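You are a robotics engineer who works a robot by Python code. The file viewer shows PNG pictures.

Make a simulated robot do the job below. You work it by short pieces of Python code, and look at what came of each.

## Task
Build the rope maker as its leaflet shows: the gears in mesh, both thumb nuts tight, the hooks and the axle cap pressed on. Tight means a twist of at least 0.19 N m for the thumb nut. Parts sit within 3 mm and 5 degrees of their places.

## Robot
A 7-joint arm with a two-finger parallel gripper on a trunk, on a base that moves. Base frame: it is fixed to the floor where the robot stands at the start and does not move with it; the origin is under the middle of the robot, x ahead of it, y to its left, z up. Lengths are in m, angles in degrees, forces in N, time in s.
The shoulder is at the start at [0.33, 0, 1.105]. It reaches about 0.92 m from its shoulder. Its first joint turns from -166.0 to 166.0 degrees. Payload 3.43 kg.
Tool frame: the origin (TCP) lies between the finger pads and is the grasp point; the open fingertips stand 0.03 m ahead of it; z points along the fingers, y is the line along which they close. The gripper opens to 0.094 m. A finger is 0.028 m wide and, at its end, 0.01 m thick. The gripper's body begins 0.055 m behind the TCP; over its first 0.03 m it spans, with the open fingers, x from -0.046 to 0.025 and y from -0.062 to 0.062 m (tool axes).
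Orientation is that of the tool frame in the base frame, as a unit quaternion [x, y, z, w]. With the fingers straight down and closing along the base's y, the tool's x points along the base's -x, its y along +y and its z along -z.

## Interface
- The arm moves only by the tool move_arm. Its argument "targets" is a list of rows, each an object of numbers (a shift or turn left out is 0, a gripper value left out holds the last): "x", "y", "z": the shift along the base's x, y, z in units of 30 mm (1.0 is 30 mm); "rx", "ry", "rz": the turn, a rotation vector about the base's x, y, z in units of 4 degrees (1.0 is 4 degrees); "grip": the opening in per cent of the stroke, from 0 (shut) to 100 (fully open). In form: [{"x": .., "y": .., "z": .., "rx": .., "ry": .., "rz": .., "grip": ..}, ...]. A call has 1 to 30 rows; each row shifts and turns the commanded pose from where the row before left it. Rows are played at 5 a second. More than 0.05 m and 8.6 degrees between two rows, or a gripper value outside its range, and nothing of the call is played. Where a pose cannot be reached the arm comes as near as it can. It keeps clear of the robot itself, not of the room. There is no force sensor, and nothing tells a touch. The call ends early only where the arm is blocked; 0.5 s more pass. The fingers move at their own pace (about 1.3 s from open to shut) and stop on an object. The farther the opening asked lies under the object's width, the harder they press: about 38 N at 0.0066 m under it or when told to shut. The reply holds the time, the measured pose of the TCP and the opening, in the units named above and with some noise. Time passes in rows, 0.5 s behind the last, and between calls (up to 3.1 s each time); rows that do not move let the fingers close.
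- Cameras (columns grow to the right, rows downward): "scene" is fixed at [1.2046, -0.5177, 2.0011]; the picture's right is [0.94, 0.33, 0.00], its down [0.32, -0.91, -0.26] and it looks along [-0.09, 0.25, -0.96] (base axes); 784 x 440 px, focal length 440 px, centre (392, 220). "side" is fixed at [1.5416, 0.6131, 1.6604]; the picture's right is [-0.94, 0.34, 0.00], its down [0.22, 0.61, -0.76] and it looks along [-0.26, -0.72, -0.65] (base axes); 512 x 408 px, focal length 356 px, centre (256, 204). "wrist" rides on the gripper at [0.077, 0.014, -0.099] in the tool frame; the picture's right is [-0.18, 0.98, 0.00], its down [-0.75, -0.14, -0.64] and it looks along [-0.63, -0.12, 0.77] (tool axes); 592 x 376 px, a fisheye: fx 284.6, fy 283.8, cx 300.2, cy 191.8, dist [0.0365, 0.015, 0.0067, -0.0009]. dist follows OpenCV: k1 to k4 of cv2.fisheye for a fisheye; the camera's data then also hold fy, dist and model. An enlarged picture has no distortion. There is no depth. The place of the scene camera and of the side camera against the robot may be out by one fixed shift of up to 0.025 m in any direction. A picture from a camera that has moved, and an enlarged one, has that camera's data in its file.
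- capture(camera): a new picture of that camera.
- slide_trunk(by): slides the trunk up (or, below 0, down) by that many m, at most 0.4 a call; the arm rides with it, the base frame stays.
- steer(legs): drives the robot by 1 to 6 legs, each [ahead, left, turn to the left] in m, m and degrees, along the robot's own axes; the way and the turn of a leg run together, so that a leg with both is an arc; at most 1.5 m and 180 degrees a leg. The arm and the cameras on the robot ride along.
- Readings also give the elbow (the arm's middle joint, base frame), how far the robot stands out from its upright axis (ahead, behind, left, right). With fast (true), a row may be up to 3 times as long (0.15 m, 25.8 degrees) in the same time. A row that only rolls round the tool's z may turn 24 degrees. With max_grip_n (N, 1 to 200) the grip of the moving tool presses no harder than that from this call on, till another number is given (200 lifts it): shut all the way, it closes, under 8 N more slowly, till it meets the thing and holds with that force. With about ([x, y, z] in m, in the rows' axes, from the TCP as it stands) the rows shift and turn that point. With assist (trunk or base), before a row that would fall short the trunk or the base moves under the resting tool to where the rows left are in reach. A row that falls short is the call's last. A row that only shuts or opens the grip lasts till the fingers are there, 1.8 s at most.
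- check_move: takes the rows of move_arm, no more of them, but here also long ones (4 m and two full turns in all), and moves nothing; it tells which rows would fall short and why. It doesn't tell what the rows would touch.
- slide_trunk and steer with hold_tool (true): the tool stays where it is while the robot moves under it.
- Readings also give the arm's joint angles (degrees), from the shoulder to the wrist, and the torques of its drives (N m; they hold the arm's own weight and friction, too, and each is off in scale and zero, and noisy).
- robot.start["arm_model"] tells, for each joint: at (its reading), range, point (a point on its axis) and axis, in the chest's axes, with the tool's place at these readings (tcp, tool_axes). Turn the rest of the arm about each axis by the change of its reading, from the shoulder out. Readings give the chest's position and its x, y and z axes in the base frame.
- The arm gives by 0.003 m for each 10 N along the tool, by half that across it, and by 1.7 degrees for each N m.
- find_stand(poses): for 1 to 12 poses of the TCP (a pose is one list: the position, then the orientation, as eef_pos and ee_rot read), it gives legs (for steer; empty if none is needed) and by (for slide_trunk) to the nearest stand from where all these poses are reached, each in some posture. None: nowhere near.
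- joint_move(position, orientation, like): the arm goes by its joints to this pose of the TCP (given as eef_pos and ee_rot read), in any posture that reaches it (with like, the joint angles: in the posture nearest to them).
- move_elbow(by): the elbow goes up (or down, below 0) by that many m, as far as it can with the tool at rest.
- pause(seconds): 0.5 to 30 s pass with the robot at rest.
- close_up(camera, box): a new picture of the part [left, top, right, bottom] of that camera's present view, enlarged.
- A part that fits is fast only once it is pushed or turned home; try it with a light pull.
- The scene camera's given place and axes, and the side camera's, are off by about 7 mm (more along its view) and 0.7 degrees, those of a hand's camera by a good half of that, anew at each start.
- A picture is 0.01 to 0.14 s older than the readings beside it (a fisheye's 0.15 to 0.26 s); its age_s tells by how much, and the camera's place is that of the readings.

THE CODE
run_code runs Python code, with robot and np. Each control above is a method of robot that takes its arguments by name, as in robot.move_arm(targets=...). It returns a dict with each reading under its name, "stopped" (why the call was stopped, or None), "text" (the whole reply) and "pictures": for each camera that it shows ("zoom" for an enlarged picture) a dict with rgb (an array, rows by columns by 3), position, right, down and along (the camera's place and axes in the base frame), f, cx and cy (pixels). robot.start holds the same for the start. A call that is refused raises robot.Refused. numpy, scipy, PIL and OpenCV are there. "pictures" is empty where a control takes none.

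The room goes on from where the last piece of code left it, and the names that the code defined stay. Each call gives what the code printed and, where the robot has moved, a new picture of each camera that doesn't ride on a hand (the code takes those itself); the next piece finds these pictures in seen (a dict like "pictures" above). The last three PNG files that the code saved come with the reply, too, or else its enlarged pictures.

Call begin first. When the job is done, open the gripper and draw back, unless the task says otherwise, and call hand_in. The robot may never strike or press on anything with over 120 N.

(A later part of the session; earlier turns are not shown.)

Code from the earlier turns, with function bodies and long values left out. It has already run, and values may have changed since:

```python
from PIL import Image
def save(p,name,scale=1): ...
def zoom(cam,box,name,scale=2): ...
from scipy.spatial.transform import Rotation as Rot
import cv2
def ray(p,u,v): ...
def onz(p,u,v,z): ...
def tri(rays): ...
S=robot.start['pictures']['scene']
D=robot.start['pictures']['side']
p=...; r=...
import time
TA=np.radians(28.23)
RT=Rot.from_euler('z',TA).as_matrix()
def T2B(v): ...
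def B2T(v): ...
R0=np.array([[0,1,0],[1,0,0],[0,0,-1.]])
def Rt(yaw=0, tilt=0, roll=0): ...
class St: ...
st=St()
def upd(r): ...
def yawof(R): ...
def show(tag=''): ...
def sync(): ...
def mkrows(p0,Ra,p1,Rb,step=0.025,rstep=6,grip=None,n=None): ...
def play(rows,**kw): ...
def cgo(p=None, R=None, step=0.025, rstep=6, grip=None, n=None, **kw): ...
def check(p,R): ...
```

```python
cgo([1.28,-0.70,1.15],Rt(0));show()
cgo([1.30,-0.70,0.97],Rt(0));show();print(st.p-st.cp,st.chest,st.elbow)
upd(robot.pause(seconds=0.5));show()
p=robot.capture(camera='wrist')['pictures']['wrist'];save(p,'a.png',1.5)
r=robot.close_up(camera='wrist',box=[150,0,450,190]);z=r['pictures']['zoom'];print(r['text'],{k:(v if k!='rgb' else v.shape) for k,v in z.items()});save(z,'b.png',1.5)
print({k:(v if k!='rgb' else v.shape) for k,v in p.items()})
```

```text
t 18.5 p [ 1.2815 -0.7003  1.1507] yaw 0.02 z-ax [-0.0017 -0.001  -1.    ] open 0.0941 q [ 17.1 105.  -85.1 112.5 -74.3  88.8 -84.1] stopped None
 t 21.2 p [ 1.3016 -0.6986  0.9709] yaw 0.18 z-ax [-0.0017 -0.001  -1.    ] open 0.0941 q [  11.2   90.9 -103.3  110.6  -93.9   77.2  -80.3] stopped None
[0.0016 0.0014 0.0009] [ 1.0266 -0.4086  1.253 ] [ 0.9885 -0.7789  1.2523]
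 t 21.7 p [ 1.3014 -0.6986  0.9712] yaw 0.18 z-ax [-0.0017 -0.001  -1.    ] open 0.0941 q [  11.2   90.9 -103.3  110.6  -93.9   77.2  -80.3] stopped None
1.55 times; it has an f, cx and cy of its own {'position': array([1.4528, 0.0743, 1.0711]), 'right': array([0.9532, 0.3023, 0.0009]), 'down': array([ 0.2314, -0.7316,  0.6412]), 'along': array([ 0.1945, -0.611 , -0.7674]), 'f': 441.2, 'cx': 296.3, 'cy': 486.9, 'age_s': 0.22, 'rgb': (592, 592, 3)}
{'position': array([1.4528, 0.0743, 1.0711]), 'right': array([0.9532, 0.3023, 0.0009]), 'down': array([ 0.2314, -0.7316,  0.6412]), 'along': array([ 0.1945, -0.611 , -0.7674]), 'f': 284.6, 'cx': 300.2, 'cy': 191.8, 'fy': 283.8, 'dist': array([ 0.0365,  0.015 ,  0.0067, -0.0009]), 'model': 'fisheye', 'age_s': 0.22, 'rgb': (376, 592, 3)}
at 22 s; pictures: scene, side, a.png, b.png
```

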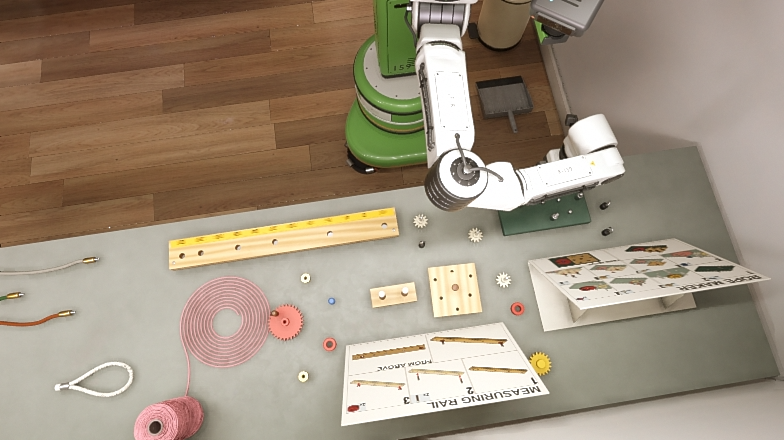

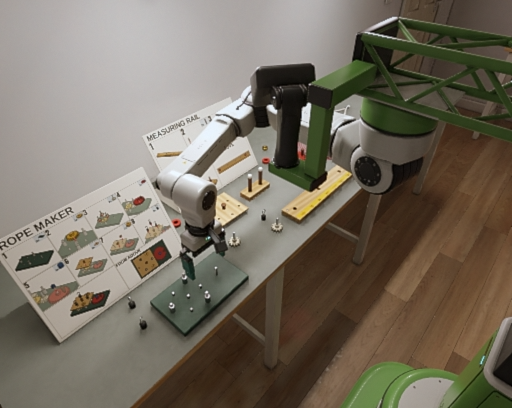

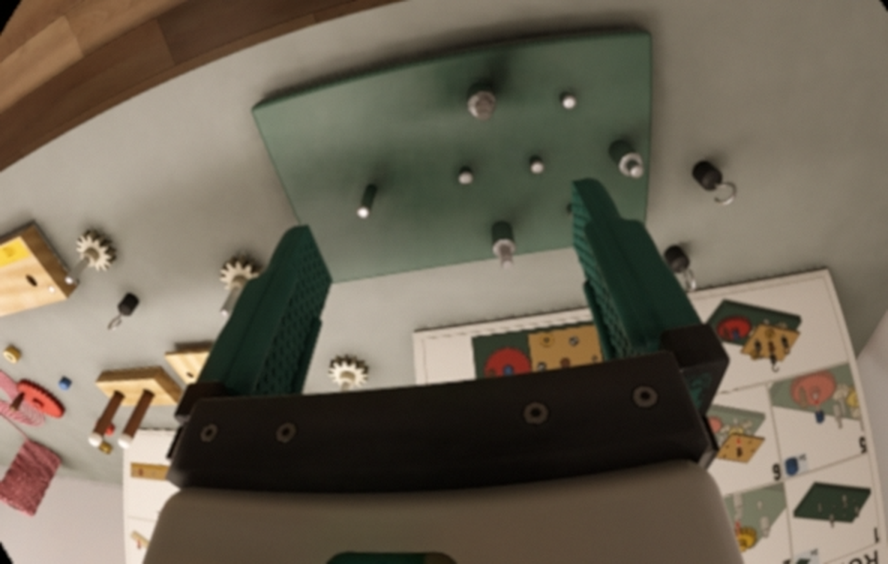

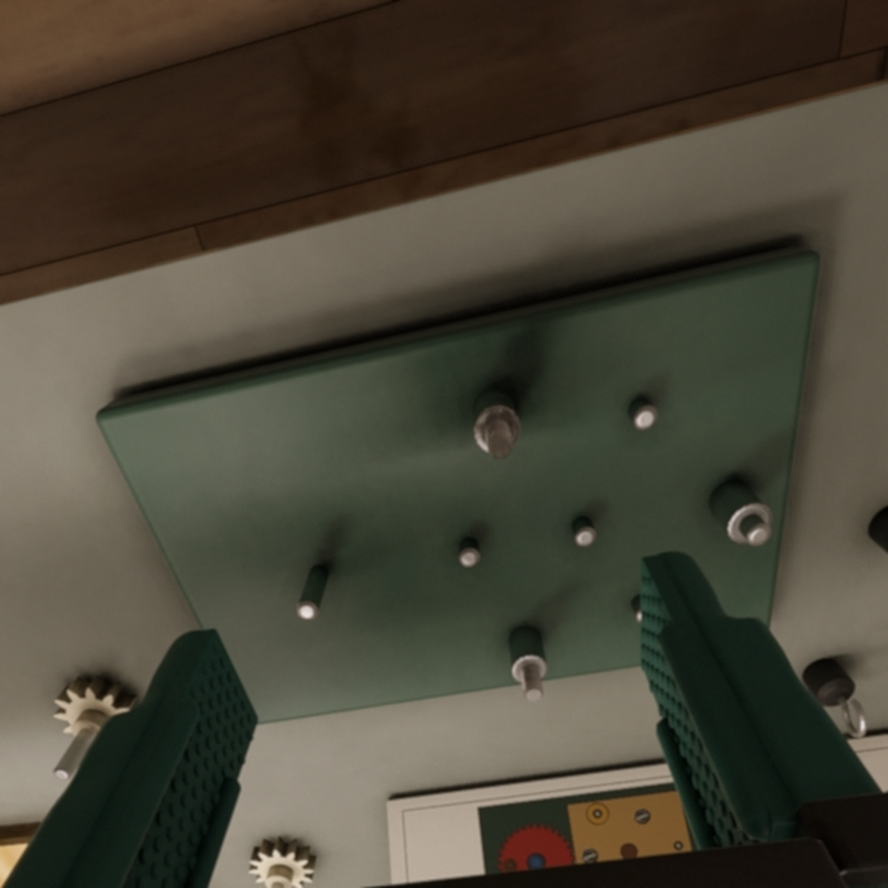

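```python
DEL={'wrist':np.zeros(6),'scene':np.zeros(6),'side':np.zeros(6)}
def campose(p,cam=None,d=None):
    cam=cam or p.get('cam','wrist'); d=DEL[cam] if d is None else d
    M=np.stack([p['right'],p['down'],p['along']],1).astype(float); U,_,Vt=np.linalg.svd(M); M=RT.T@(U@Vt)
    o=B2T(p['position'])
    return o+M@d[:3], M@Rot.from_rotvec(d[3:]).as_matrix()
def proj(p,X,d=None):
    o,M=campose(p,d=d); X=np.array(X,float); c=(X-o)@M
    if p.get('dist') is not None:
        r=np.hypot(c[...,0],c[...,1]); th=np.arctan2(r,c[...,2]); k=p['dist']
        td=th*(1+k[0]*th**2+k[1]*th**4+k[2]*th**6+k[3]*th**8)
        return np.stack([p['f']*td*c[...,0]/r+p['cx'],p['fy']*td*c[...,1]/r+p['cy']],-1)
    return np.stack([p['f']*c[...,0]/c[...,2]+p['cx'],p['f']*c[...,1]/c[...,2]+p['cy']],-1)
def rayT(p,u,v,d=None):
    o,M=campose(p,d=d)
    if p.get('dist') is not None:
        K=np.array([[p['f'],0,p['cx']],[0,p['fy'],p['cy']],[0,0,1]])
        xy=cv2.fisheye.undistortPoints(np.array([[[u,v]]],float),K,np.array(p['dist'],float))[0,0]
    else: xy=[(u-p['cx'])/p['f'],(v-p['cy'])/p['f']]
    dd=M@np.array([xy[0],xy[1],1.]); return o,dd/np.linalg.norm(dd)
def atz(p,u,v,z,d=None):
    o,dd=rayT(p,u,v,d); return o+dd*(z-o[2])/dd[2]
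S['cam']='scene';D['cam']='side'
def cap(cam='wrist'):
    p=robot.capture(camera=cam)['pictures'][cam];p['cam']=cam;return p
def look(X,half,cam='wrist',full=None):
    full=full or (cap() if cam=='wrist' else (S if cam=='scene' else D))
    X=np.array(X,float);uv=proj(full,X);o,M=campose(full);h=max(half/np.linalg.norm(X-o)*full['f'],12)
    H,Wd=full['rgb'].shape[:2]
    box=[max(0,uv[0]-h),max(0,uv[1]-h),min(Wd,uv[0]+h),min(H,uv[1]+h)]
    p=robot.close_up(camera=cam,box=[float(round(b,1)) for b in box])['pictures']['zoom'];p['cam']=cam;return p
PIX0=0.5  # pixel centre offset
def sample(p,X):
    uv=(proj(p,X)-PIX0).astype(np.float32)
    return cv2.remap(p['rgb'],uv[...,0],uv[...,1],cv2.INTER_CUBIC)
def ortho(p,c,half,n=400):
    # top view: right=+a, up=+p
    g=(np.arange(n)+0.5-n/2)*2*half/n
    X=np.stack(list(np.meshgrid(c[0]+g,c[1]-g))+[np.full((n,n),c[2])],-1)
    return sample(p,X)
def tile(ims,name,cols=4):
    h=max(i.shape[0] for i in ims);w=max(i.shape[1] for i in ims);rows=(len(ims)+cols-1)//cols
    out=np.zeros((rows*h,min(cols,len(ims))*w,3),np.uint8)
    for k,i in enumerate(ims): out[k//cols*h:k//cols*h+i.shape[0],k%cols*w:k%cols*w+i.shape[1]]=i
    Image.fromarray(out).save(name)
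z['cam']='wrist'
PIN={}
for n,a,b in [('ax',(307,610),(394,317)),('p1',(469,558),(540,308)),('c',(585,536),(655,291)),('p2',(645,418),(686,187)),('sf',(501,447),(579,156)),('sb',(534,692),(644,400)),('sr',(759,535),(820,251))]:
    x,res=tri([rayT(z,a[0]/1.5,a[1]/1.5),rayT(S,470+b[0]/7.35,160+b[1]/7.35)]);print(n,x,res);PIN[n]=x
PIN['p3']=PIN['c']+(PIN['c']-PIN['p1'])+(PIN['c']-PIN['p2'])
t=time.time();f=cap();ims=[]
for n,x in PIN.items():
    q=look(x,0.02,full=f);ims.append(cv2.resize(q['rgb'],(296,296),interpolation=cv2.INTER_AREA));print(q['f'],q['cx'],q['cy'])
print(time.time()-t)
tile(ims,'a.png')
```

```text
ax [ 1.2348 -0.7292  0.8499] [0.008937645365595442, 0.008937645365594979]
p1 [ 1.2968 -0.7283  0.8341] [0.008682564829224346, 0.008682564829224637]
c [ 1.3403 -0.7274  0.8371] [0.00801198934398398, 0.008011989343983852]
p2 [ 1.3608 -0.6894  0.8406] [0.007925833582134287, 0.007925833582134308]
sf [ 1.3133 -0.6806  0.8644] [0.008798435003525762, 0.008798435003525779]
sb [ 1.314  -0.7745  0.8639] [0.008099145084115581, 0.008099145084115496]
sr [ 1.392  -0.7264  0.8647] [0.007090865676984101, 0.007090865676983992]
2208.4 833.0 742.8
2208.4 283.5 907.5
2208.4 -109.2 973.6
2208.4 -304.1 1372.8
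2208.4 192.2 1298.3
2208.4 61.0 449.2
2208.4 -687.4 966.7
2208.4 -323.3 714.2
17.797444343566895
at 22 s; pictures: a.png
```

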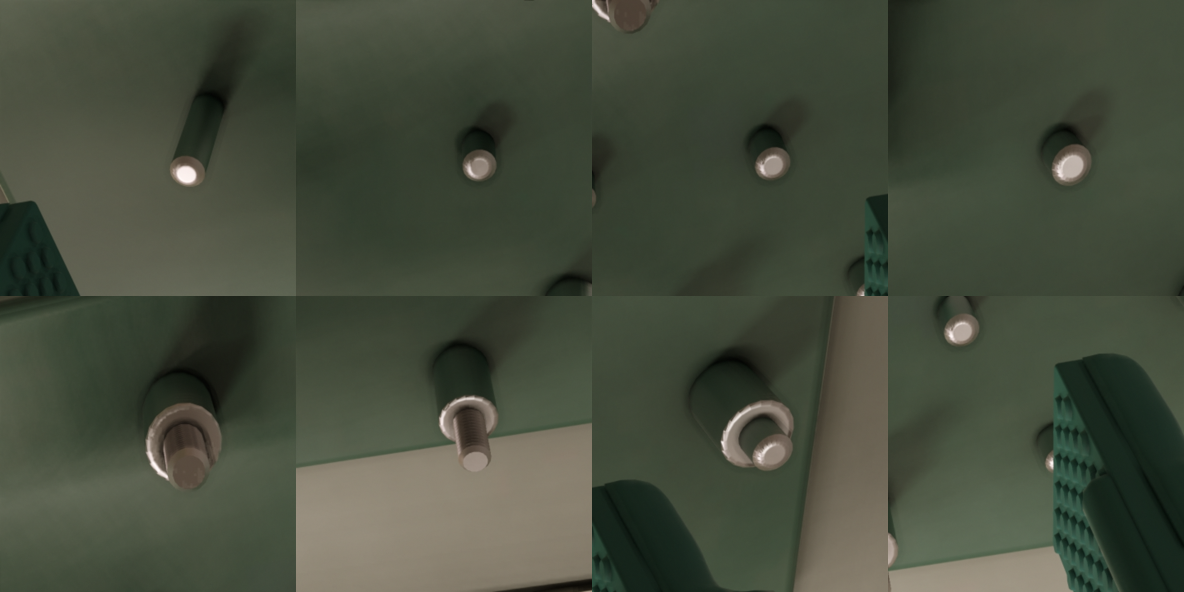

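```python
C0=np.array([1.325,-0.728,0.83])
def viewpose(X,yaw,tilt=0,roll=0,off=(0.02,0,0.11)):
    R=Rt(yaw,tilt,roll); return np.array(X)-R@np.array(off),R
def lookpts(Xs,margin=0.012,full=None):
    full=full or cap(); Xs=np.array(Xs,float);o,M=campose(full)
    uv=proj(full,Xs);m=margin/np.linalg.norm(Xs-o,axis=1).min()*full['f'];H,Wd=full['rgb'].shape[:2]
    box=[max(0,uv[:,0].min()-m),max(0,uv[:,1].min()-m),min(Wd,uv[:,0].max()+m),min(H,uv[:,1].max()+m)]
    p=robot.close_up(camera=full['cam'],box=[float(round(b,1)) for b in box])['pictures']['zoom'];p['cam']=full['cam'];return p
views=[]
for yaw,tilt,roll,off in [(0,0,0,(0.035,0,0.11)),(45,0,0,(0.035,0,0.11)),(0,20,0,(0.03,0,0.13)),(-45,-20,0,(0.03,0,0.13)),(-90,0,0,(0.03,0,0.12)),(-90,0,0,(0.02,0,0.2))]:
    P,R=viewpose(C0,yaw,tilt,roll,off)
    c=check(P,R)
    if 'every row' not in c: print(yaw,tilt,c);continue
    cgo(P,R,rstep=8);upd(robot.pause(seconds=0.5));show()
    q=lookpts([PIN[k] for k in ['ax','p1','c','p2','p3','sr']],0.02);q['tp']=st.p.copy();q['tR']=st.R.copy();views.append(q)
tile([v['rgb'][::2,::2] for v in views],'a.png',3)
```

```text
t 23.3 p [ 1.3249 -0.7617  0.9409] yaw 0.18 z-ax [-0.0017 -0.001  -1.    ] open 0.0941 q [   8.6   87.9 -104.9   96.3  -93.8   75.4  -91.6] stopped None
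 t 25.4 p [ 1.3504 -0.7513  0.9398] yaw 44.97 z-ax [-0.0032  0.0024 -1.    ] open 0.0941 q [   4.4   88.5 -105.4   94.2  -92.6   74.9 -134.5] stopped None
 t 27.7 p [ 1.3251 -0.8002  0.9428] yaw -0.06 z-ax [ 0.0006  0.3444 -0.9388] open 0.0941 q [   7.5   83.2 -103.5   75.5  -74.4   83.  -114.3] stopped None
 t 30.8 p [ 1.3372 -0.7162  0.9628] yaw -44.81 z-ax [-0.2389 -0.2407 -0.9407] open 0.0941 q [  -6.6   97.4 -111.6  101.   -96.2   84.9  -27.2] stopped None
 t 33.2 p [ 1.2958 -0.7264  0.9503] yaw -89.99 z-ax [ 0.0034 -0.0029 -1.    ] open 0.0941 q [  12.1   91.1 -106.9  106.3  -93.9   73.3    4.5] stopped None
 t 35.0 p [ 1.3042 -0.7269  1.0296] yaw -89.88 z-ax [ 0.0034 -0.0029 -1.    ] open 0.0941 q [ 12.3  97.6 -99.8 107.3 -85.7  78.3   3.8] stopped None
at 35 s; pictures: scene, side, a.png
```

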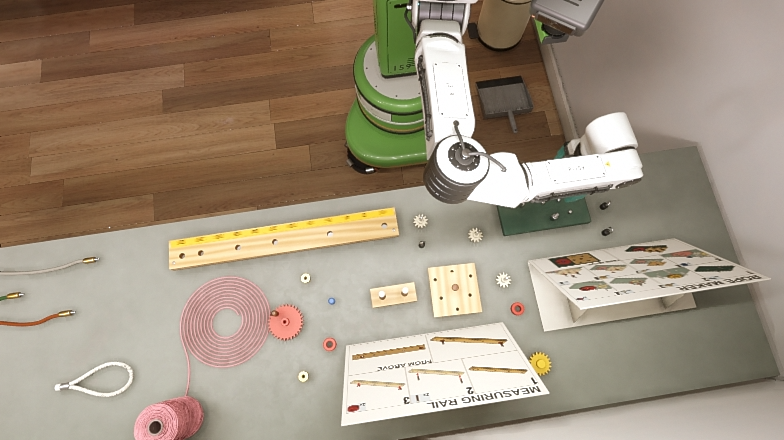

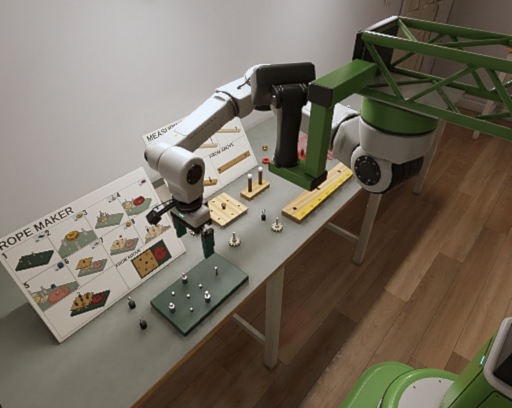

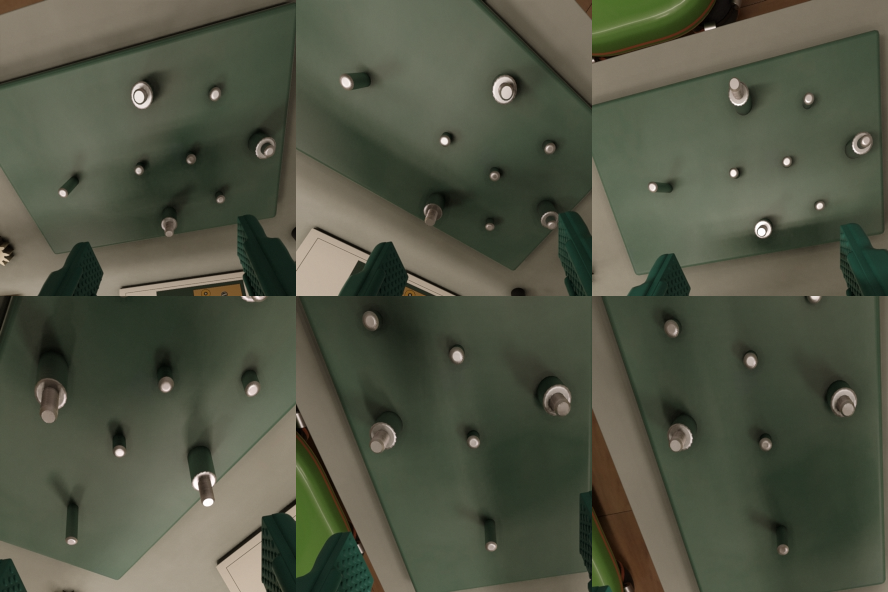

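```python
for yaw,tilt,roll,off in [(-135,0,0,(0.02,0,0.13)),(-180,0,0,(0.02,0,0.13)),(-90,0,20,(0.02,0,0.13)),(0,0,0,(0.0,0,0.085))]:
    P,R=viewpose(C0+[0.01,0,0],yaw,tilt,roll,off)
    c=check(P,R)
    if 'every row' not in c: print(yaw,tilt,c);continue
    cgo(P,R,rstep=8);upd(robot.pause(seconds=0.5));show()
    q=lookpts([PIN[k] for k in ['p1','c','p2','p3','sr']],0.02);q['tp']=st.p.copy();q['tR']=st.R.copy();views.append(q)
from scipy import ndimage as ndi
from scipy.optimize import least_squares
def o2w(c,half,n,u,v): # ortho pixel (centre-based index) -> world
    return np.array([c[0]+(u+0.5-n/2)*2*half/n,c[1]-(v+0.5-n/2)*2*half/n,c[2]])
def det_pin(p,X,half=0.014,n=200):
    im=ortho(p,X,half,n);f=cv2.GaussianBlur(im.astype(np.float32),(0,0),1.0)
    m=(f[...,0]>f[...,1]*1.0)&(f[...,0]>55)
    m=ndi.binary_fill_holes(ndi.binary_closing(m,iterations=2))
    lab,k=ndi.label(m);best=None;s=2*half/n
    for i in range(1,k+1):
        yy,xx=np.nonzero(lab==i);r=np.sqrt(len(xx)/np.pi)*s
        if not 0.0022<r<0.0038: continue
        ev=np.linalg.eigvalsh(np.cov(xx,yy))
        if ev[1]/ev[0]>1.35: continue
        dd=np.hypot(xx.mean()-n/2,yy.mean()-n/2)
        if best is None or dd<best[0]: best=(dd,xx.mean(),yy.mean(),r)
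    if best is None: return None,im
    im=im.copy();cv2.circle(im,(int(best[1]*16),int(best[2]*16)),int(best[3]/s*16),(255,0,0),1,cv2.LINE_AA,4)
    return (proj(p,o2w(X,half,n,best[1],best[2])),best[3]),im
names=['ax','p1','c','p2','p3']
def collect(half):
    obs=[];ims=[]
    for vi,v in enumerate(views):
        for k in names:
            d,im=det_pin(v,PIN[k],half);ims.append(cv2.resize(im,(100,100),interpolation=cv2.INTER_AREA))
            if d is not None: obs.append((vi,k,d[0],d[1]))
    return obs,ims
def BA(obs):
    def res(x):
        P={k:x[6+3*i:9+3*i] for i,k in enumerate(names)};out=[]
        for vi,k,uv,_ in obs:
            o,d=rayT(views[vi],*uv,d=x[:6]);out.append(np.cross(P[k]-o,d)*1000)
        return np.concatenate(out)
    x0=np.r_[DEL['wrist'],np.concatenate([PIN[k] for k in names])]
    s=least_squares(res,x0,loss='soft_l1',f_scale=0.2,x_scale=0.001)
    DEL['wrist']=s.x[:6]
    for i,k in enumerate(names): PIN[k]=s.x[6+3*i:9+3*i]
    e=np.linalg.norm(s.fun.reshape(-1,3),axis=1);print('n',len(obs),'rms',np.sqrt((e**2).mean()),'max',e.max(),s.x[:3]*1000,np.degrees(s.x[3:6]));return s
obs,ims=collect(0.02);s=BA(obs)
obs,ims=collect(0.008);s=BA(obs)
for k in names: print(k,PIN[k],np.mean([o[3] for o in obs if o[1]==k]))
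print(np.round(np.linalg.norm(s.fun.reshape(-1,3),axis=1),2))
tile(ims,'a.png',10)
```

```text
t 37.3 p [ 1.3207 -0.7143  0.9587] yaw -134.91 z-ax [-0.0048 -0.0064 -1.    ] open 0.0941 q [   7.6   92.3 -106.4  105.2  -92.5   73.8   52.7] stopped None
 t 39.4 p [ 1.3352 -0.707   0.959 ] yaw -179.82 z-ax [ 0.0003 -0.0045 -1.    ] open 0.0941 q [   5.4   91.4 -105.6  104.1  -92.8   74.7   98.8] stopped None
 t 42.6 p [ 1.316  -0.7717  0.9516] yaw -89.95 z-ax [ 0.0063  0.3398 -0.9405] open 0.0941 q [  10.5   82.4 -101.7   83.4  -77.1   83.1  -18.9] stopped None
 t 45.9 p [ 1.3365 -0.7261  0.9138] yaw 0.33 z-ax [ 0.0027 -0.0007 -1.    ] open 0.0941 q [   6.2   84.9 -105.9   99.2  -97.9   75.   -85.6] stopped None
n 5 rms 1.4767920139561137e-13 max 2.1634025726652895e-13 [ 2.45   -4.2447 -2.2162] [-0.3204 -0.0771 -0.1206]
n 1 rms 4.233867157932063e-07 max 4.233867157932063e-07 [ 0.9885 -1.6011 -1.792 ] [-0.3672 -0.1126 -0.155 ]
ax [ 1.2381 -0.7346  0.842 ] 0.00364310979992634
numpy/_core/fromnumeric.py:3860: RuntimeWarning: Mean of empty slice.
  return _methods._mean(a, axis=axis, dtype=dtype,
numpy/_core/_methods.py:144: RuntimeWarning: invalid value encountered in scalar divide
  ret = ret.dtype.type(ret / rcount)
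p1 [ 1.2933 -0.7283  0.8341] nan
c [ 1.3518 -0.7318  0.8313] nan
p2 [ 1.3736 -0.693   0.8309] nan
p3 [ 1.3633 -0.7646  0.8365] nan
[0.]
at 46 s; pictures: scene, side, a.png
```

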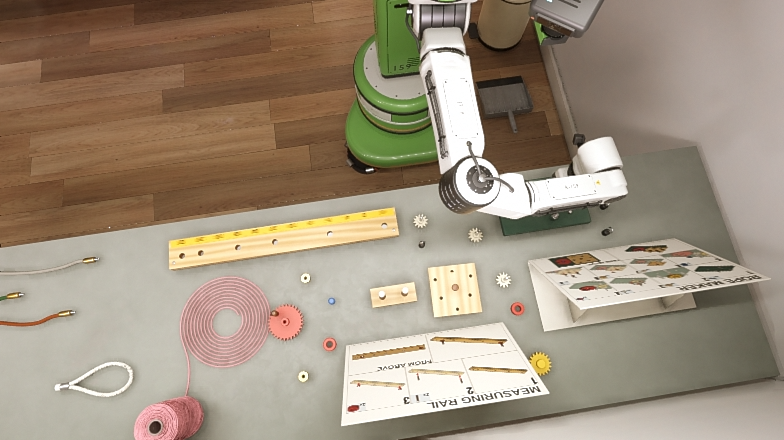

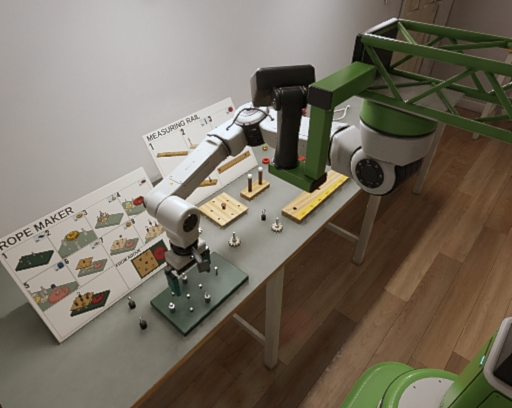

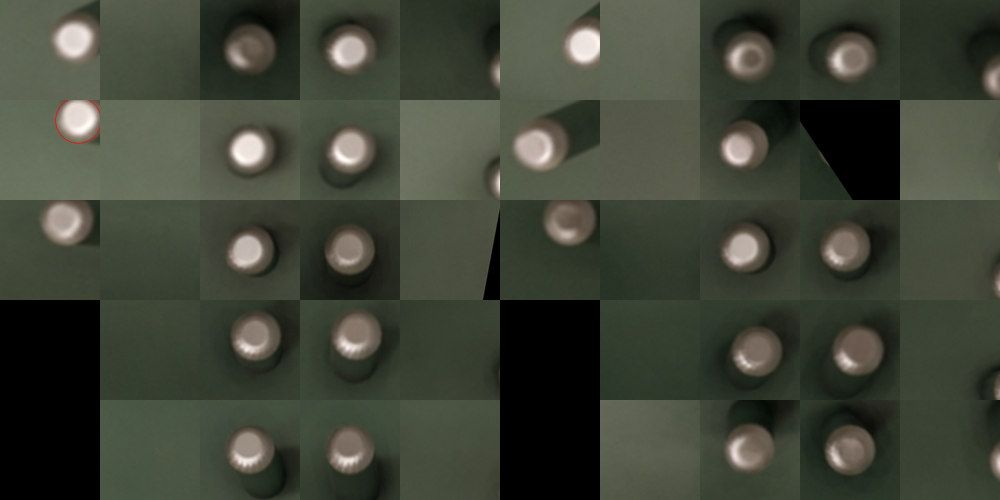

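```python
def det_pin(p,X,half=0.014,n=200,rr=(0.0032,0.0046)):
    im=ortho(p,X,half,n);f=cv2.GaussianBlur(im.astype(np.float32),(0,0),1.5)
    m=(f[...,0]-f[...,1]>4)|(f[...,0]>170)
    m=ndi.binary_fill_holes(ndi.binary_opening(m,iterations=1))
    lab,k=ndi.label(m);best=None;s=2*half/n
    for i in range(1,k+1):
        yy,xx=np.nonzero(lab==i);r=np.sqrt(len(xx)/np.pi)*s
        if not rr[0]<r<rr[1]: continue
        ev=np.linalg.eigvalsh(np.cov(xx,yy))
        if ev[1]/ev[0]>1.25: continue
        dd=np.hypot(xx.mean()-n/2,yy.mean()-n/2)
        if best is None or dd<best[0]: best=(dd,xx.mean(),yy.mean(),r)
    if best is None: return None,im
    im=im.copy();cv2.circle(im,(int(best[1]*16),int(best[2]*16)),int(best[3]/s*16),(255,0,0),1,cv2.LINE_AA,4)
    return (proj(p,o2w(X,half,n,best[1],best[2])),best[3]),im
DEL['wrist']=np.zeros(6)
PIN.update(ax=np.array([1.243,-0.733,0.846]),p1=np.array([1.307,-0.732,0.831]),p3=np.array([1.374,-0.77,0.831]))
obs,ims=collect(0.016);s=BA(obs)
obs,ims=collect(0.007);s=BA(obs)
for k in names: print(k,PIN[k],np.mean([o[3] for o in obs if o[1]==k]))
print(np.round(np.linalg.norm(s.fun.reshape(-1,3),axis=1),2))
tile(ims,'a.png',10)
```

```text
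n 34 rms 0.757209105656732 max 1.8844089071556949 [ 4.3809 -1.5    -1.8437] [ 0.4076 -0.5672  0.1682]
n 35 rms 0.7649688386927074 max 1.9091129266882692 [ 4.0147 -1.5428 -1.9778] [ 0.3826 -0.4534  0.1244]
ax [ 1.2451 -0.7325  0.8513] 0.00386224605028901
p1 [ 1.3077 -0.7318  0.8315] 0.0037399330900229288
c [ 1.3521 -0.7321  0.8308] 0.0037818166547400577
p2 [ 1.3746 -0.6933  0.831 ] 0.003827138636739814
p3 [ 1.3745 -0.7708  0.8307] 0.0038181551289466456
[0.23 0.45 0.49 0.36 0.33 0.53 0.33 0.71 0.66 0.96 0.77 0.88 0.68 0.42
 1.1  0.59 0.55 0.21 0.11 0.15 1.26 1.87 1.77 1.91 0.34 0.36 0.46 0.85
 0.3  0.47 0.42 0.09 0.04 0.12 0.15]
at 46 s; pictures: a.png
```

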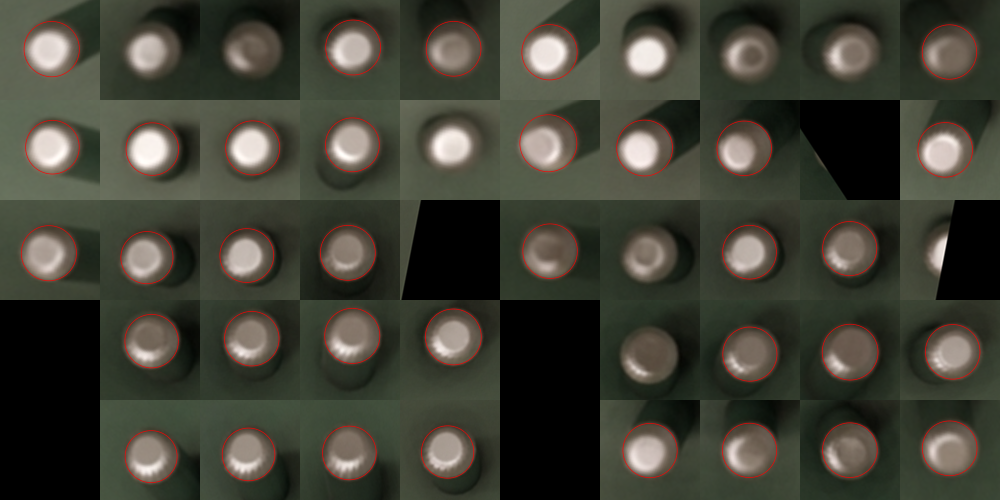

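```python
cfg=[(C0,a) for a in [(0,0,0,(0.035,0,0.11)),(45,0,0,(0.035,0,0.11)),(0,20,0,(0.03,0,0.13)),(-45,-20,0,(0.03,0,0.13)),(-90,0,0,(0.03,0,0.12)),(-90,0,0,(0.02,0,0.2))]]+[(C0+[0.01,0,0],a) for a in [(-135,0,0,(0.02,0,0.13)),(-180,0,0,(0.02,0,0.13)),(-90,0,20,(0.02,0,0.13)),(0,0,0,(0.0,0,0.085))]]
mo=[];mR=[]
for v,(c,a) in zip(views,cfg):
    v['cp'],v['cR']=viewpose(c,*a)
    o,M=campose(v,d=np.zeros(6));mo.append(v['tR'].T@(o-v['tp']));mR.append(v['tR'].T@M)
    print((v['tp']-v['cp'])*1000,np.degrees(Rot.from_matrix(v['tR']@v['cR'].T).as_rotvec()),mo[-1]*1000)
MO=np.mean(mo,0);MR=Rot.from_matrix(mR).mean().as_matrix();print(MO,MR)
def camray(v,uv):
    d=np.array([(uv[0]-v['cx'])/v['f'],(uv[1]-v['cy'])/v['f'],1.]);return d/np.linalg.norm(d)
def BA2(obs,mode):
    def res(x):
        P={k:x[9+3*i:12+3*i] for i,k in enumerate(names)};out=[]
        for vi,k,uv,_ in obs:
            v=views[vi]
            tp=v['cp'] if mode[0]=='c' else v['tp']; tR=Rot.from_rotvec(x[6:9]).as_matrix()@v['cR'] if mode[1]=='c' else v['tR']
            o=tp+tR@(MO+x[:3]);d=tR@MR@Rot.from_rotvec(x[3:6]).as_matrix()@camray(v,uv)
            out.append(np.cross(P[k]-o,d)*1000)
        return np.concatenate(out+[x[6:9]*20])
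    x0=np.r_[np.zeros(9),np.concatenate([PIN[k] for k in names])]
    s=least_squares(res,x0,x_scale=0.001)
    e=np.linalg.norm(s.fun[:-3].reshape(-1,3),axis=1);print(mode,'rms',np.sqrt((e**2).mean()),'max',e.max(),s.x[:3]*1000,np.degrees(s.x[3:9]));print(np.round(e,2));print(s.x[9:].reshape(-1,3));return s
for m in ['mm','cm','mc','cc']: BA2(obs,m)
```

```text
[-0.1007  1.3078  0.9   ] [-0.0588  0.0983  0.1766] [ 77.0873  14.9731 -99.8049]
[ 0.685   1.4099 -0.2   ] [ 0.1367  0.184  -0.0251] [  76.82     13.644  -101.1047]
[0.1229 0.478  0.9006] [ 0.1423 -0.0173 -0.0608] [ 78.514   14.5144 -99.867 ]
[0.6773 0.3035 0.3794] [ 0.117  -0.1308  0.186 ] [  77.2393   13.7414 -100.2334]
[0.8137 1.5584 0.3   ] [-0.167  -0.1943  0.0092] [  77.4052   16.3694 -100.0908]
[-0.7874  1.1353 -0.4   ] [-0.1669 -0.1942  0.1203] [  76.894    16.147  -100.3935]
[-0.1283 -0.4227 -1.3   ] [-0.3681  0.2735  0.0883] [  77.2195   13.1961 -101.8091]
[ 0.2145  1.0384 -1.    ] [-0.2555 -0.0193  0.1766] [  78.9842   13.6777 -100.9533]
[ 1.0188  0.783  -0.56  ] [-0.1343 -0.3525 -0.0785] [ 77.1758  14.2079 -99.3682]
[ 1.4911  1.8525 -1.2   ] [-0.0395 -0.1571  0.3336] [  77.0688   14.6016 -100.4141]
[ 0.0774  0.0145 -0.1004] [[-0.1848 -0.7536 -0.6308]
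 [ 0.9828 -0.1421 -0.1182]
 [-0.0006 -0.6418  0.7669]]
mm rms 0.4376081133186529 max 0.9464250310951152 [ 5.2916  3.277  -0.2286] [-0.3351 -0.2049  0.504   0.     -0.      0.    ]
[0.55 0.18 0.33 0.49 0.78 0.55 0.25 0.31 0.22 0.25 0.38 0.3  0.32 0.52
 0.69 0.7  0.68 0.12 0.27 0.19 0.58 0.74 0.95 0.5  0.23 0.41 0.36 0.2
 0.08 0.15 0.17 0.3  0.25 0.21 0.07]
[[ 1.2446 -0.7313  0.851 ]
 [ 1.3072 -0.7317  0.8303]
 [ 1.3521 -0.7316  0.8302]
 [ 1.3747 -0.6926  0.8295]
 [ 1.3744 -0.7706  0.8303]]
cm rms 0.44277804736485593 max 0.7393326722728091 [5.5778 1.4398 7.4752] [-0.7002  0.9328 -0.8293  0.     -0.     -0.    ]
[0.45 0.36 0.32 0.39 0.47 0.68 0.61 0.32 0.17 0.58 0.63 0.74 0.62 0.29
 0.4  0.26 0.48 0.58 0.62 0.7  0.21 0.21 0.2  0.4  0.32 0.34 0.41 0.54
 0.46 0.42 0.3  0.15 0.13 0.3  0.34]
[[ 1.2472 -0.7345  0.8504]
 [ 1.3076 -0.7329  0.8301]
 [ 1.3513 -0.7316  0.8298]
 [ 1.372  -0.6932  0.8297]
 [ 1.3739 -0.7688  0.8297]]
mc rms 0.4430556234698322 max 0.7680467309591886 [ 4.6122  2.6684 -0.9543] [ 0.021   0.1696 -0.0355 -0.0978  0.1277 -0.267 ]
[0.34 0.29 0.42 0.24 0.77 0.75 0.33 0.37 0.18 0.28 0.61 0.48 0.49 0.43
 0.62 0.73 0.6  0.17 0.27 0.14 0.72 0.6  0.6  0.4  0.28 0.2  0.33 0.4
 0.33 0.44 0.25 0.43 0.2  0.27 0.2 ]
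[[ 1.2445 -0.7318  0.8512]
 [ 1.3071 -0.7318  0.8303]
 [ 1.352  -0.7315  0.8301]
 [ 1.3745 -0.6923  0.8294]
 [ 1.3745 -0.7704  0.8301]]
cc rms 0.5478136323301652 max 1.0556944854454684 [ 3.9216 -0.1129  7.357 ] [-0.1013  1.3188 -0.8246  0.2428  0.4737  0.171 ]
[0.63 0.14 0.55 0.27 0.31 0.45 0.43 0.38 0.4  0.41 0.54 0.57 0.43 0.19
 0.32 0.09 0.38 0.7  0.45 0.5  0.82 0.88 0.65 1.06 0.45 0.36 0.42 1.03
 0.87 0.89 0.71 0.29 0.01 0.06 0.19]
[[ 1.2467 -0.7344  0.8507]
 [ 1.3068 -0.7323  0.8302]
 [ 1.3502 -0.7309  0.8296]
 [ 1.3708 -0.6925  0.8297]
 [ 1.3731 -0.7678  0.8292]]
at 46 s; pictures: none, as the robot has not moved
```

```python
s=BA2(obs,'mm')
log=[]
P0=st.cp.copy()
for d in [(0,0,0),(0,0,0),(0.5,0,0),(1,0,0),(1.5,0,0),(1.5,0.5,0),(1.5,1,0),(0,0,0),(0,0,3),(0,0,0),(5,0,0),(0,0,0)]:
    cgo(P0+np.array(d)/1000);upd(robot.pause(seconds=0.5))
    q=lookpts([PIN[k] for k in ['p1','c','p2','p3']],0.01)
    o,M=campose(q,d=np.zeros(6));q['tp']=st.p.copy();q['tR']=st.R.copy();q['cp']=st.cp.copy();q['cR']=st.cR.copy();log.append(q)
    dets=[det_pin(q,PIN[k],0.007)[0] for k in ['p1','c','p2','p3']]
    uv=[dd[0] for dd in dets if dd is not None]
    print(d,'eef',np.round((st.p-P0)*1000,1),'cam',np.round((o-st.cR@MO-P0)*1000,1),st.r['ee_rot'],st.q,np.round(st.chest,4),np.round(np.mean(uv,0),2),len(uv),q['f'],q['cx'],q['cy'])
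```

```text
mm rms 0.4376081133186529 max 0.9464250310951152 [ 5.2916  3.277  -0.2286] [-0.3351 -0.2049  0.504   0.     -0.      0.    ]
[0.55 0.18 0.33 0.49 0.78 0.55 0.25 0.31 0.22 0.25 0.38 0.3  0.32 0.52
 0.69 0.7  0.68 0.12 0.27 0.19 0.58 0.74 0.95 0.5  0.23 0.41 0.36 0.2
 0.08 0.15 0.17 0.3  0.25 0.21 0.07]
[[ 1.2446 -0.7313  0.851 ]
 [ 1.3072 -0.7317  0.8303]
 [ 1.3521 -0.7316  0.8302]
 [ 1.3747 -0.6926  0.8295]
 [ 1.3744 -0.7706  0.8303]]
(0, 0, 0) eef [ 1.5  1.9 -1.2] cam [ 0.9  1.6 -1.2] [0.512, 0.859, 0.002, 0.0] [   6.2   84.9 -105.9   99.2  -97.9   75.   -85.5] [ 1.0259 -0.4095  1.2513] [347.12 343.63] 4 1160.3 263.7 669.1
(0, 0, 0) eef [ 1.5  1.9 -1.2] cam [ 0.9  1.6 -1.2] [0.512, 0.859, 0.002, 0.0] [   6.2   84.9 -105.9   99.2  -97.9   75.   -85.5] [ 1.0259 -0.4095  1.2513] [347.08 343.63] 4 1160.3 263.7 669.1
(0.5, 0, 0) eef [ 1.5  1.9 -1.2] cam [ 0.9  1.6 -1.2] [0.512, 0.859, 0.002, 0.0] [   6.2   84.9 -105.9   99.2  -97.9   75.   -85.5] [ 1.0259 -0.4095  1.2513] [347.04 343.6 ] 4 1160.3 263.7 669.1
(1, 0, 0) eef [ 1.5  1.9 -1.2] cam [ 0.9  1.6 -1.2] [0.512, 0.859, 0.002, 0.0] [   6.2   84.9 -105.9   99.2  -97.9   75.   -85.5] [ 1.0259 -0.4095  1.2513] [347.1  343.65] 4 1160.3 263.7 669.1
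(1.5, 0, 0) eef [2.7 1.  0.3] cam [ 2.2  2.  -0.1] [0.512, 0.859, 0.002, 0.0] [   6.1   84.9 -105.8   99.   -97.8   75.1  -85.6] [ 1.0259 -0.4095  1.2513] [348.85 339.87] 4 1169.5 271.8 670.7
(1.5, 0.5, 0) eef [2.7 1.  0.3] cam [ 2.2  2.  -0.1] [0.512, 0.859, 0.002, 0.0] [   6.1   84.9 -105.8   99.   -97.8   75.1  -85.6] [ 1.0259 -0.4095  1.2513] [349.12 339.99] 4 1168.5 271.8 670.1
(1.5, 1, 0) eef [ 2.   3.2 -1.2] cam [1.5 2.9 0.3] [0.512, 0.859, 0.002, 0.0] [   6.    84.9 -105.9   99.1  -97.8   75.   -85.4] [ 1.0259 -0.4095  1.2513] [344.96 344.37] 4 1175.7 267.7 670.6
(0, 0, 0) eef [ 1.1  1.4 -1.4] cam [ 1.2  2.4 -2.2] [0.512, 0.859, 0.002, 0.0] [   6.4   84.9 -106.    99.2  -97.9   75.   -85.6] [ 1.0259 -0.4095  1.2513] [356.17 334.65] 4 1164.4 268.2 664.1
(0, 0, 3) eef [ 1.1 -0.6  1.6] cam [-0.1  1.8  1.5] [0.512, 0.859, 0.002, 0.0] [   6.4   85.1 -105.7   99.3  -97.6   75.1  -85.6] [ 1.0259 -0.4095  1.2513] [344.02 340.57] 4 1168.5 257.9 680.1
(0, 0, 0) eef [ 1.1  2.8 -1.7] cam [ 0.5  0.3 -0.2] [0.512, 0.859, 0.002, 0.0] [   6.3   84.9 -105.9   99.1  -97.8   75.   -85.7] [ 1.0259 -0.4095  1.2513] [345.93 349.35] 4 1153.2 260.8 679.4
(5, 0, 0) eef [ 4.5  0.5 -1.2] cam [ 4.6  1.  -1.1] [0.512, 0.859, 0.002, 0.0] [   5.7   84.8 -105.8   98.5  -97.7   75.   -85.7] [ 1.0259 -0.4095  1.2513] [349.47 343.37] 4 1162.4 288.0 669.7
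(0, 0, 0) eef [-0.2  1.3 -0.8] cam [ 0.8  1.7 -1. ] [0.512, 0.859, 0.002, 0.0] [   6.3   84.9 -106.    99.2  -97.8   75.   -85.6] [ 1.0259 -0.4095  1.2513] [349.11 342.18] 4 1161.3 263.9 671.7
at 57 s; pictures: scene, side, 141_zoom.png, 145_zoom.png, 149_zoom.png
```

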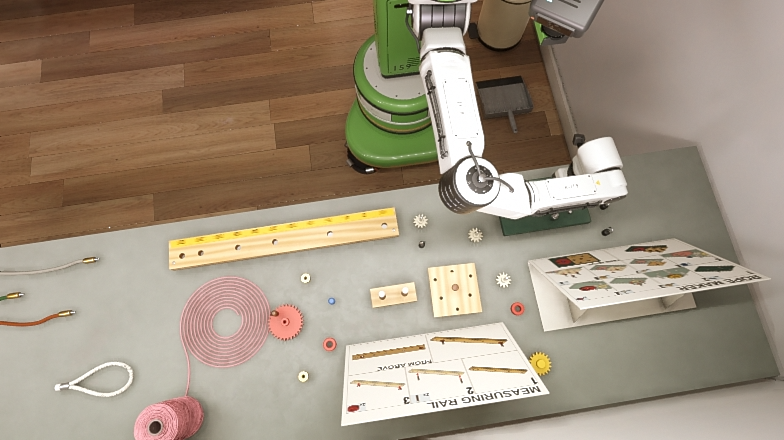

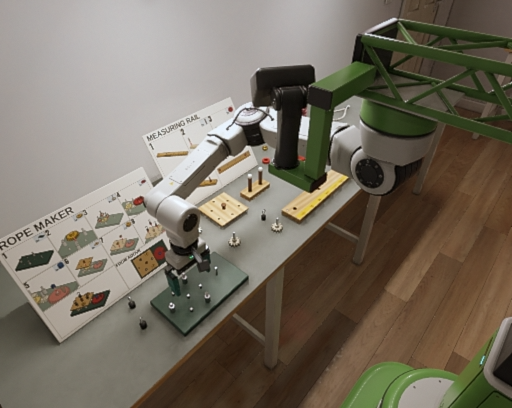

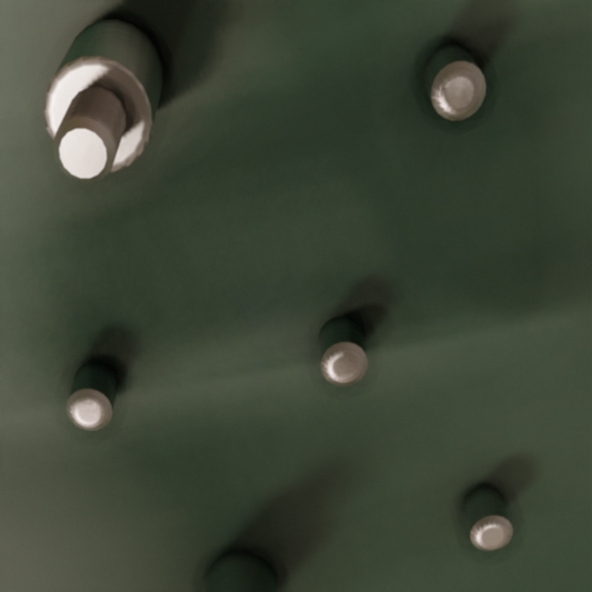

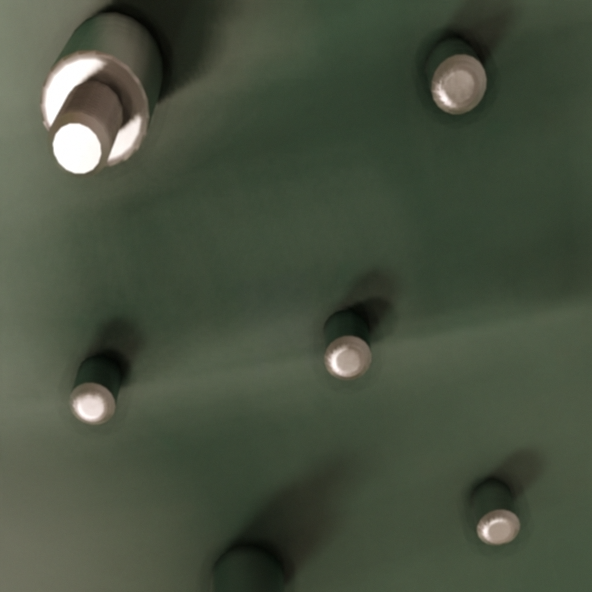

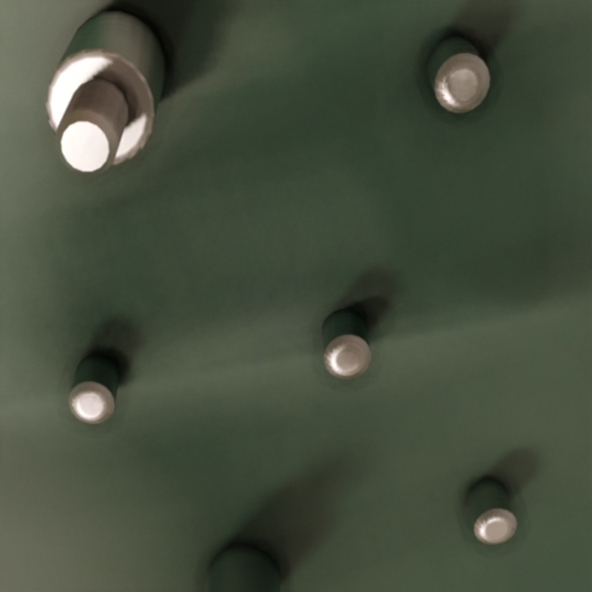

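```python
def blank(): Image.new('RGB',(8,8)).save('z.png')
pn=['p1','c','p2','p3']
for q in log:
    dets={k:det_pin(q,PIN[k],0.007)[0] for k in pn}
    o0,M=campose(q)
    M=q['cR']@MR@Rot.from_rotvec(s.x[3:6]).as_matrix()
    M=campose(q,d=np.r_[0,0,0,s.x[3:6]])[1]
    o,res=tri([(s.x[9:].reshape(-1,3)[names.index(k)],M@camray(q,dets[k][0])) for k in pn])
    print(np.round((q['cp']-P0)*1000,1),np.round((o-q['cR']@(MO+s.x[:3])-P0)*1000,2),np.round(np.array(res)*1000,2),np.degrees(Rot.from_matrix(campose(q,d=np.zeros(6))[1]@MR.T@q['cR'].T).as_rotvec()))
blank()
```

```text
[0. 0. 0.] [ 1.2   1.82 -0.97] [0.19 0.09 0.16 0.18] [ 0.0179 -0.091   0.2576]
[0. 0. 0.] [ 1.19  1.85 -0.93] [0.17 0.12 0.16 0.18] [ 0.0147 -0.0925  0.2621]
[0.5 0.  0. ] [ 1.2   1.83 -0.95] [0.19 0.1  0.17 0.19] [ 0.0155 -0.0909  0.2642]
[1. 0. 0.] [ 1.19  1.85 -0.94] [0.19 0.1  0.16 0.18] [ 0.0147 -0.0925  0.2594]
[1.5 0.  0. ] [ 2.17  1.47 -0.16] [0.2  0.11 0.17 0.17] [ 0.0191 -0.1419  0.2219]
[1.5 0.5 0. ] [ 2.12  1.43 -0.44] [0.21 0.09 0.16 0.17] [ 0.0211 -0.143   0.2225]
[1.5 1.  0. ] [ 2.22  2.48 -0.91] [0.26 0.09 0.17 0.17] [-0.0452 -0.2     0.1953]
[0. 0. 0.] [-0.14  1.68 -1.12] [0.22 0.12 0.16 0.2 ] [-0.0518 -0.2585  0.2674]
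[0. 0. 3.] [0.56 1.27 1.5 ] [0.24 0.1  0.16 0.18] [-0.0634 -0.1326  0.1662]
[0. 0. 0.] [ 1.02  1.01 -0.81] [0.25 0.1  0.19 0.14] [-0.0335 -0.0462  0.1195]
[5. 0. 0.] [ 4.65  1.13 -0.91] [0.17 0.12 0.15 0.19] [ 0.0061 -0.1481  0.2588]
[0. 0. 0.] [ 0.71  1.67 -0.75] [0.22 0.1  0.16 0.17] [-0.0712 -0.1496  0.2068]
at 57 s; pictures: z.png
```

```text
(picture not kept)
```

```python
for k,x in zip(names,s.x[9:].reshape(-1,3)): PIN[k]=x
DEL['wrist']=np.r_[MR.T@s.x[:3],s.x[3:6]]
def edgefit(im,cx,cy,r0,dr,chan,pol=-1,angs=None,fixr=False,it=2):
    # robust circle fit on radial gradient; pol=-1: value falls outward
    f=cv2.GaussianBlur(chan(im.astype(np.float32)),(0,0),1.0);r=r0
    angs=np.radians(np.arange(0,360,5)) if angs is None else np.radians(angs)
    for _ in range(it):
        rs=np.arange(r-dr,r+dr,0.25)
        X=(cx+np.outer(np.cos(angs),rs)).astype(np.float32);Y=(cy-np.outer(np.sin(angs),rs)).astype(np.float32)
        pr=cv2.remap(f,X,Y,cv2.INTER_CUBIC);g=ndi.gaussian_filter1d(pr,3,axis=1,order=1);g=np.abs(g) if pol==0 else g*pol
        j=g.argmax(1);w=np.clip(g.max(1),0,None);w=np.clip(w/np.median(w),0,1)
        px=X[np.arange(len(angs)),j];py=Y[np.arange(len(angs)),j]
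        sol=least_squares(lambda x:w*(np.hypot(px-x[0],py-x[1])-(r0 if fixr else x[2])),[cx,cy,r],loss='cauchy',f_scale=0.7)
        cx,cy=sol.x[:2];r=r0 if fixr else sol.x[2];dr=max(dr*0.6,3)
    return cx,cy,r,np.median(np.abs(sol.fun)),px,py
chroma=lambda f:(f[...,0]-f[...,1])/(f[...,0]+f[...,1]+20)*100
def det_pin2(p,X,half=0.007,n=140):
    d,im=det_pin(p,X,half,n);s_=2*half/n
    im=ortho(p,X,half,n)
    if (im.sum(2)==0).mean()>0.02: return None,im
    if d is not None:
        c=atz(p,*d[0],X[2]);cx=(c[0]-X[0])/s_+n/2-0.5;cy=-(c[1]-X[1])/s_+n/2-0.5
    else: cx=cy=n/2-0.5
    cx,cy,r,e,px,py=edgefit(im,cx,cy,0.0039/s_,10,chroma,it=3)
    ok=0.0035<r*s_<0.0043 and e*s_<0.0001
    im=im.copy();cv2.circle(im,(int(cx*16),int(cy*16)),int(r*16),(255,0,0) if ok else (0,0,255),1,cv2.LINE_AA,4)
    return ((proj(p,o2w(X,half,n,cx,cy)),r*s_) if ok else None),im
allv=views+[log[i] for i in (4,6,7,8,9,10,11)]
obs=[];ims=[]
for vi,v in enumerate(allv):
    for k in names:
        d,im=det_pin2(v,PIN[k])
        if vi<10: ims.append(cv2.resize(im,(100,100),interpolation=cv2.INTER_AREA))
        if d is not None: obs.append((vi,k,d[0],d[1]))
tile(ims,'a.png',10)
def BA3():
    nv=len(allv);raw=[campose(v,d=np.zeros(6)) for v in allv]
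    def res(x):
        mo=x[:3];dr=x[3:6];mo_nom=x[6:9];coff=x[9:12];P=x[12:27].reshape(5,3);V=x[27:].reshape(nv,6);out=[]
        tR=[Rot.from_rotvec(V[i,3:]).as_matrix()@raw[i][1]@MR.T for i in range(nv)]
        for i,v in enumerate(allv):
            tp=V[i,:3]
            out+= [(tp-v['tp'])/0.00075,(tp+tR[i]@mo_nom-raw[i][0])/0.00075,(tp-v['cp']-coff)/0.0005,V[i,3:]/np.radians(0.07)]
        Rd=Rot.from_rotvec(dr).as_matrix()
        for vi,k,uv,_ in obs:
            o=V[vi,:3]+tR[vi]@mo;d=tR[vi]@MR@Rd@camray(allv[vi],uv);out.append(np.cross(P[names.index(k)]-o,d)/0.00007)
        out.append((mo-mo_nom)/0.004);out.append(dr/np.radians(0.4))
        return np.concatenate(out)
    x0=np.r_[MO+s.x[:3],s.x[3:6],MO,np.zeros(3),np.concatenate([PIN[k] for k in names]),np.concatenate([np.r_[v['tp'],0,0,0] for v in allv])]
    so=least_squares(res,x0,x_scale=0.001,loss='soft_l1',f_scale=2)
    cov=np.linalg.inv(so.jac.T@so.jac);sd=np.sqrt(np.diag(cov))
    print('mount',so.x[:3]*1000,sd[:3]*1000,'rot',np.degrees(so.x[3:6]),np.degrees(sd[3:6]),'nom',so.x[6:9]*1000,'coff',so.x[9:12]*1000)
    print(so.x[12:27].reshape(5,3),sd[12:27]*1000);print('vis rms mm',np.sqrt((so.fun[12*nv:-6]**2).mean()*3)*0.07,'prior rms',np.sqrt((so.fun[:12*nv].reshape(nv,4,3)**2).mean((0,2))))
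    return so
so=BA3();P=so.x[12:27].reshape(5,3)
for i,k in enumerate(names): d=P[i]-P[2];print(k,np.hypot(*d[:2])*1000,np.degrees(np.arctan2(d[1],d[0])),d[2]*1000)
print(np.mean([o[3] for o in obs]))
```

```text
mount [ 81.9589  18.8421 -98.0263] [0.4915 0.5518 1.0551] rot [-0.2442 -0.1514 -0.2513] [0.115  0.1848 0.197 ] nom [  77.6746   14.7511 -100.4819] coff [ 0.4874  0.9627 -0.5808]
[[ 1.2453 -0.7322  0.8494]
 [ 1.3077 -0.7316  0.8293]
 [ 1.3523 -0.7311  0.8294]
 [ 1.3742 -0.6923  0.8295]
 [ 1.3749 -0.7694  0.8295]] [0.4117 0.405  0.874  0.2001 0.2161 0.7483 0.1953 0.2226 0.745  0.2663
 0.2873 0.7595 0.3035 0.327  0.7462]
vis rms mm 0.039906287035651467 prior rms [0.79   0.7194 0.9473 0.3212]
ax 106.96206073557755 -179.37562241196045 20.06204751085372
p1 44.544349252997684 -179.36522807568306 -0.06061015084757315
c 0.0 0.0 0.0
p2 44.53098404352867 60.53788959768458 0.13672944656784036
p3 44.47743324456655 -59.47755738269512 0.10936094266011942
0.004129613287381701
at 57 s; pictures: a.png
```

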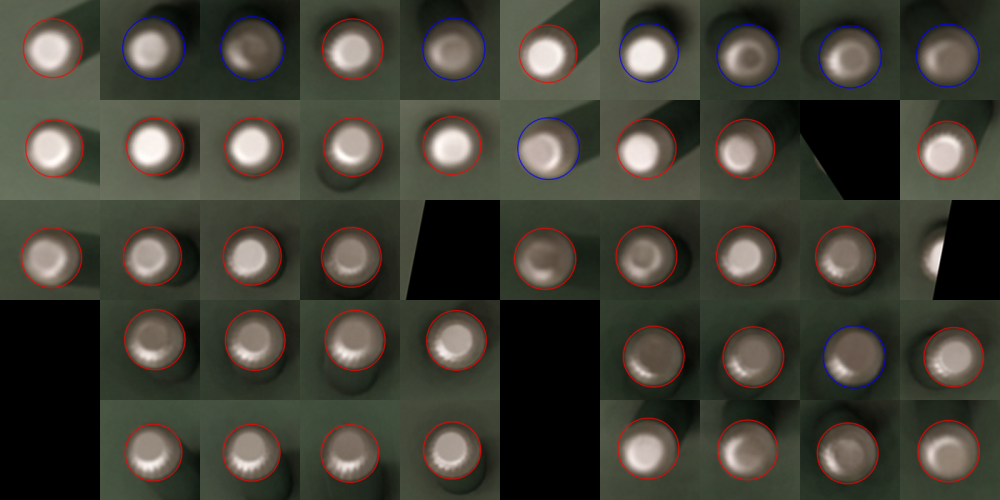

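```python
def setmount(so):
    global MT,MRT
    MT=so.x[:3].copy();MRT=MR@Rot.from_rotvec(so.x[3:6]).as_matrix()
    DEL['wrist']=np.r_[MR.T@(so.x[:3]-so.x[6:9]),so.x[3:6]]
setmount(so)
for i,k in enumerate(names): PIN[k]=P[i].copy()
for yaw,tilt,roll,off in [(0,0,0,(0.06,0.08,0.10)),(0,0,0,(0.06,-0.07,0.10)),(0,0,0,(-0.04,0.0,0.10)),(0,0,0,(0.04,0.0,0.075)),(0,0,0,(0.0,0.0,0.27)),(0,0,0,(-0.08,0.0,0.2)),(-90,0,0,(0.05,0.07,0.11)),(-90,0,0,(0.05,-0.05,0.11))]:
    Pp,R=viewpose(PIN['c'],yaw,tilt,roll,off)
    c=check(Pp,R)
    if 'every row' not in c: print(yaw,tilt,c);continue
    cgo(Pp,R,rstep=8);upd(robot.pause(seconds=0.5))
    q=lookpts([PIN[k] for k in ['p1','c','p2','p3']],0.012);q['tp']=st.p.copy();q['tR']=st.R.copy();q['cp']=st.cp.copy();q['cR']=st.cR.copy();allv.append(q)
obs=[];ims=[]
for vi,v in enumerate(allv):
    for k in names:
        d,im=det_pin2(v,PIN[k])
        if vi>=17: ims.append(cv2.resize(im,(100,100),interpolation=cv2.INTER_AREA))
        if d is not None: obs.append((vi,k,d[0],d[1]))
tile(ims,'a.png',10)
so=BA3();P=so.x[12:27].reshape(5,3)
for i,k in enumerate(names): d=P[i]-P[2];print(k,np.hypot(*d[:2])*1000,np.degrees(np.arctan2(d[1],d[0])),d[2]*1000)
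```

```text
mount [  82.2038   18.9072 -100.5084] [0.3311 0.3169 0.823 ] rot [-0.1892 -0.2219 -0.0669] [0.0779 0.0895 0.1015] nom [  77.6429   14.7239 -100.2445] coff [ 0.4434  1.2793 -0.3831]
[[ 1.2445 -0.7321  0.8499]
 [ 1.3074 -0.7316  0.8297]
 [ 1.3524 -0.7313  0.8298]
 [ 1.3747 -0.6922  0.8299]
 [ 1.3751 -0.7701  0.8299]] [0.2494 0.2449 0.7785 0.159  0.169  0.7388 0.1559 0.1671 0.7376 0.1722
 0.1882 0.7463 0.1949 0.2015 0.7379]
vis rms mm 0.0399603437501691 prior rms [0.8214 0.7135 1.0444 0.4072]
ax 107.94079029069124 -179.598831239594 20.093193257432528
p1 45.009356836421226 -179.5861831724479 -0.09656378100808549
c 0.0 0.0 0.0
p2 44.974552150493444 60.3344584233032 0.07462802099200694
p3 44.92742393894677 -59.65997471889061 0.1274874667543946
at 75 s; pictures: scene, side, a.png
```

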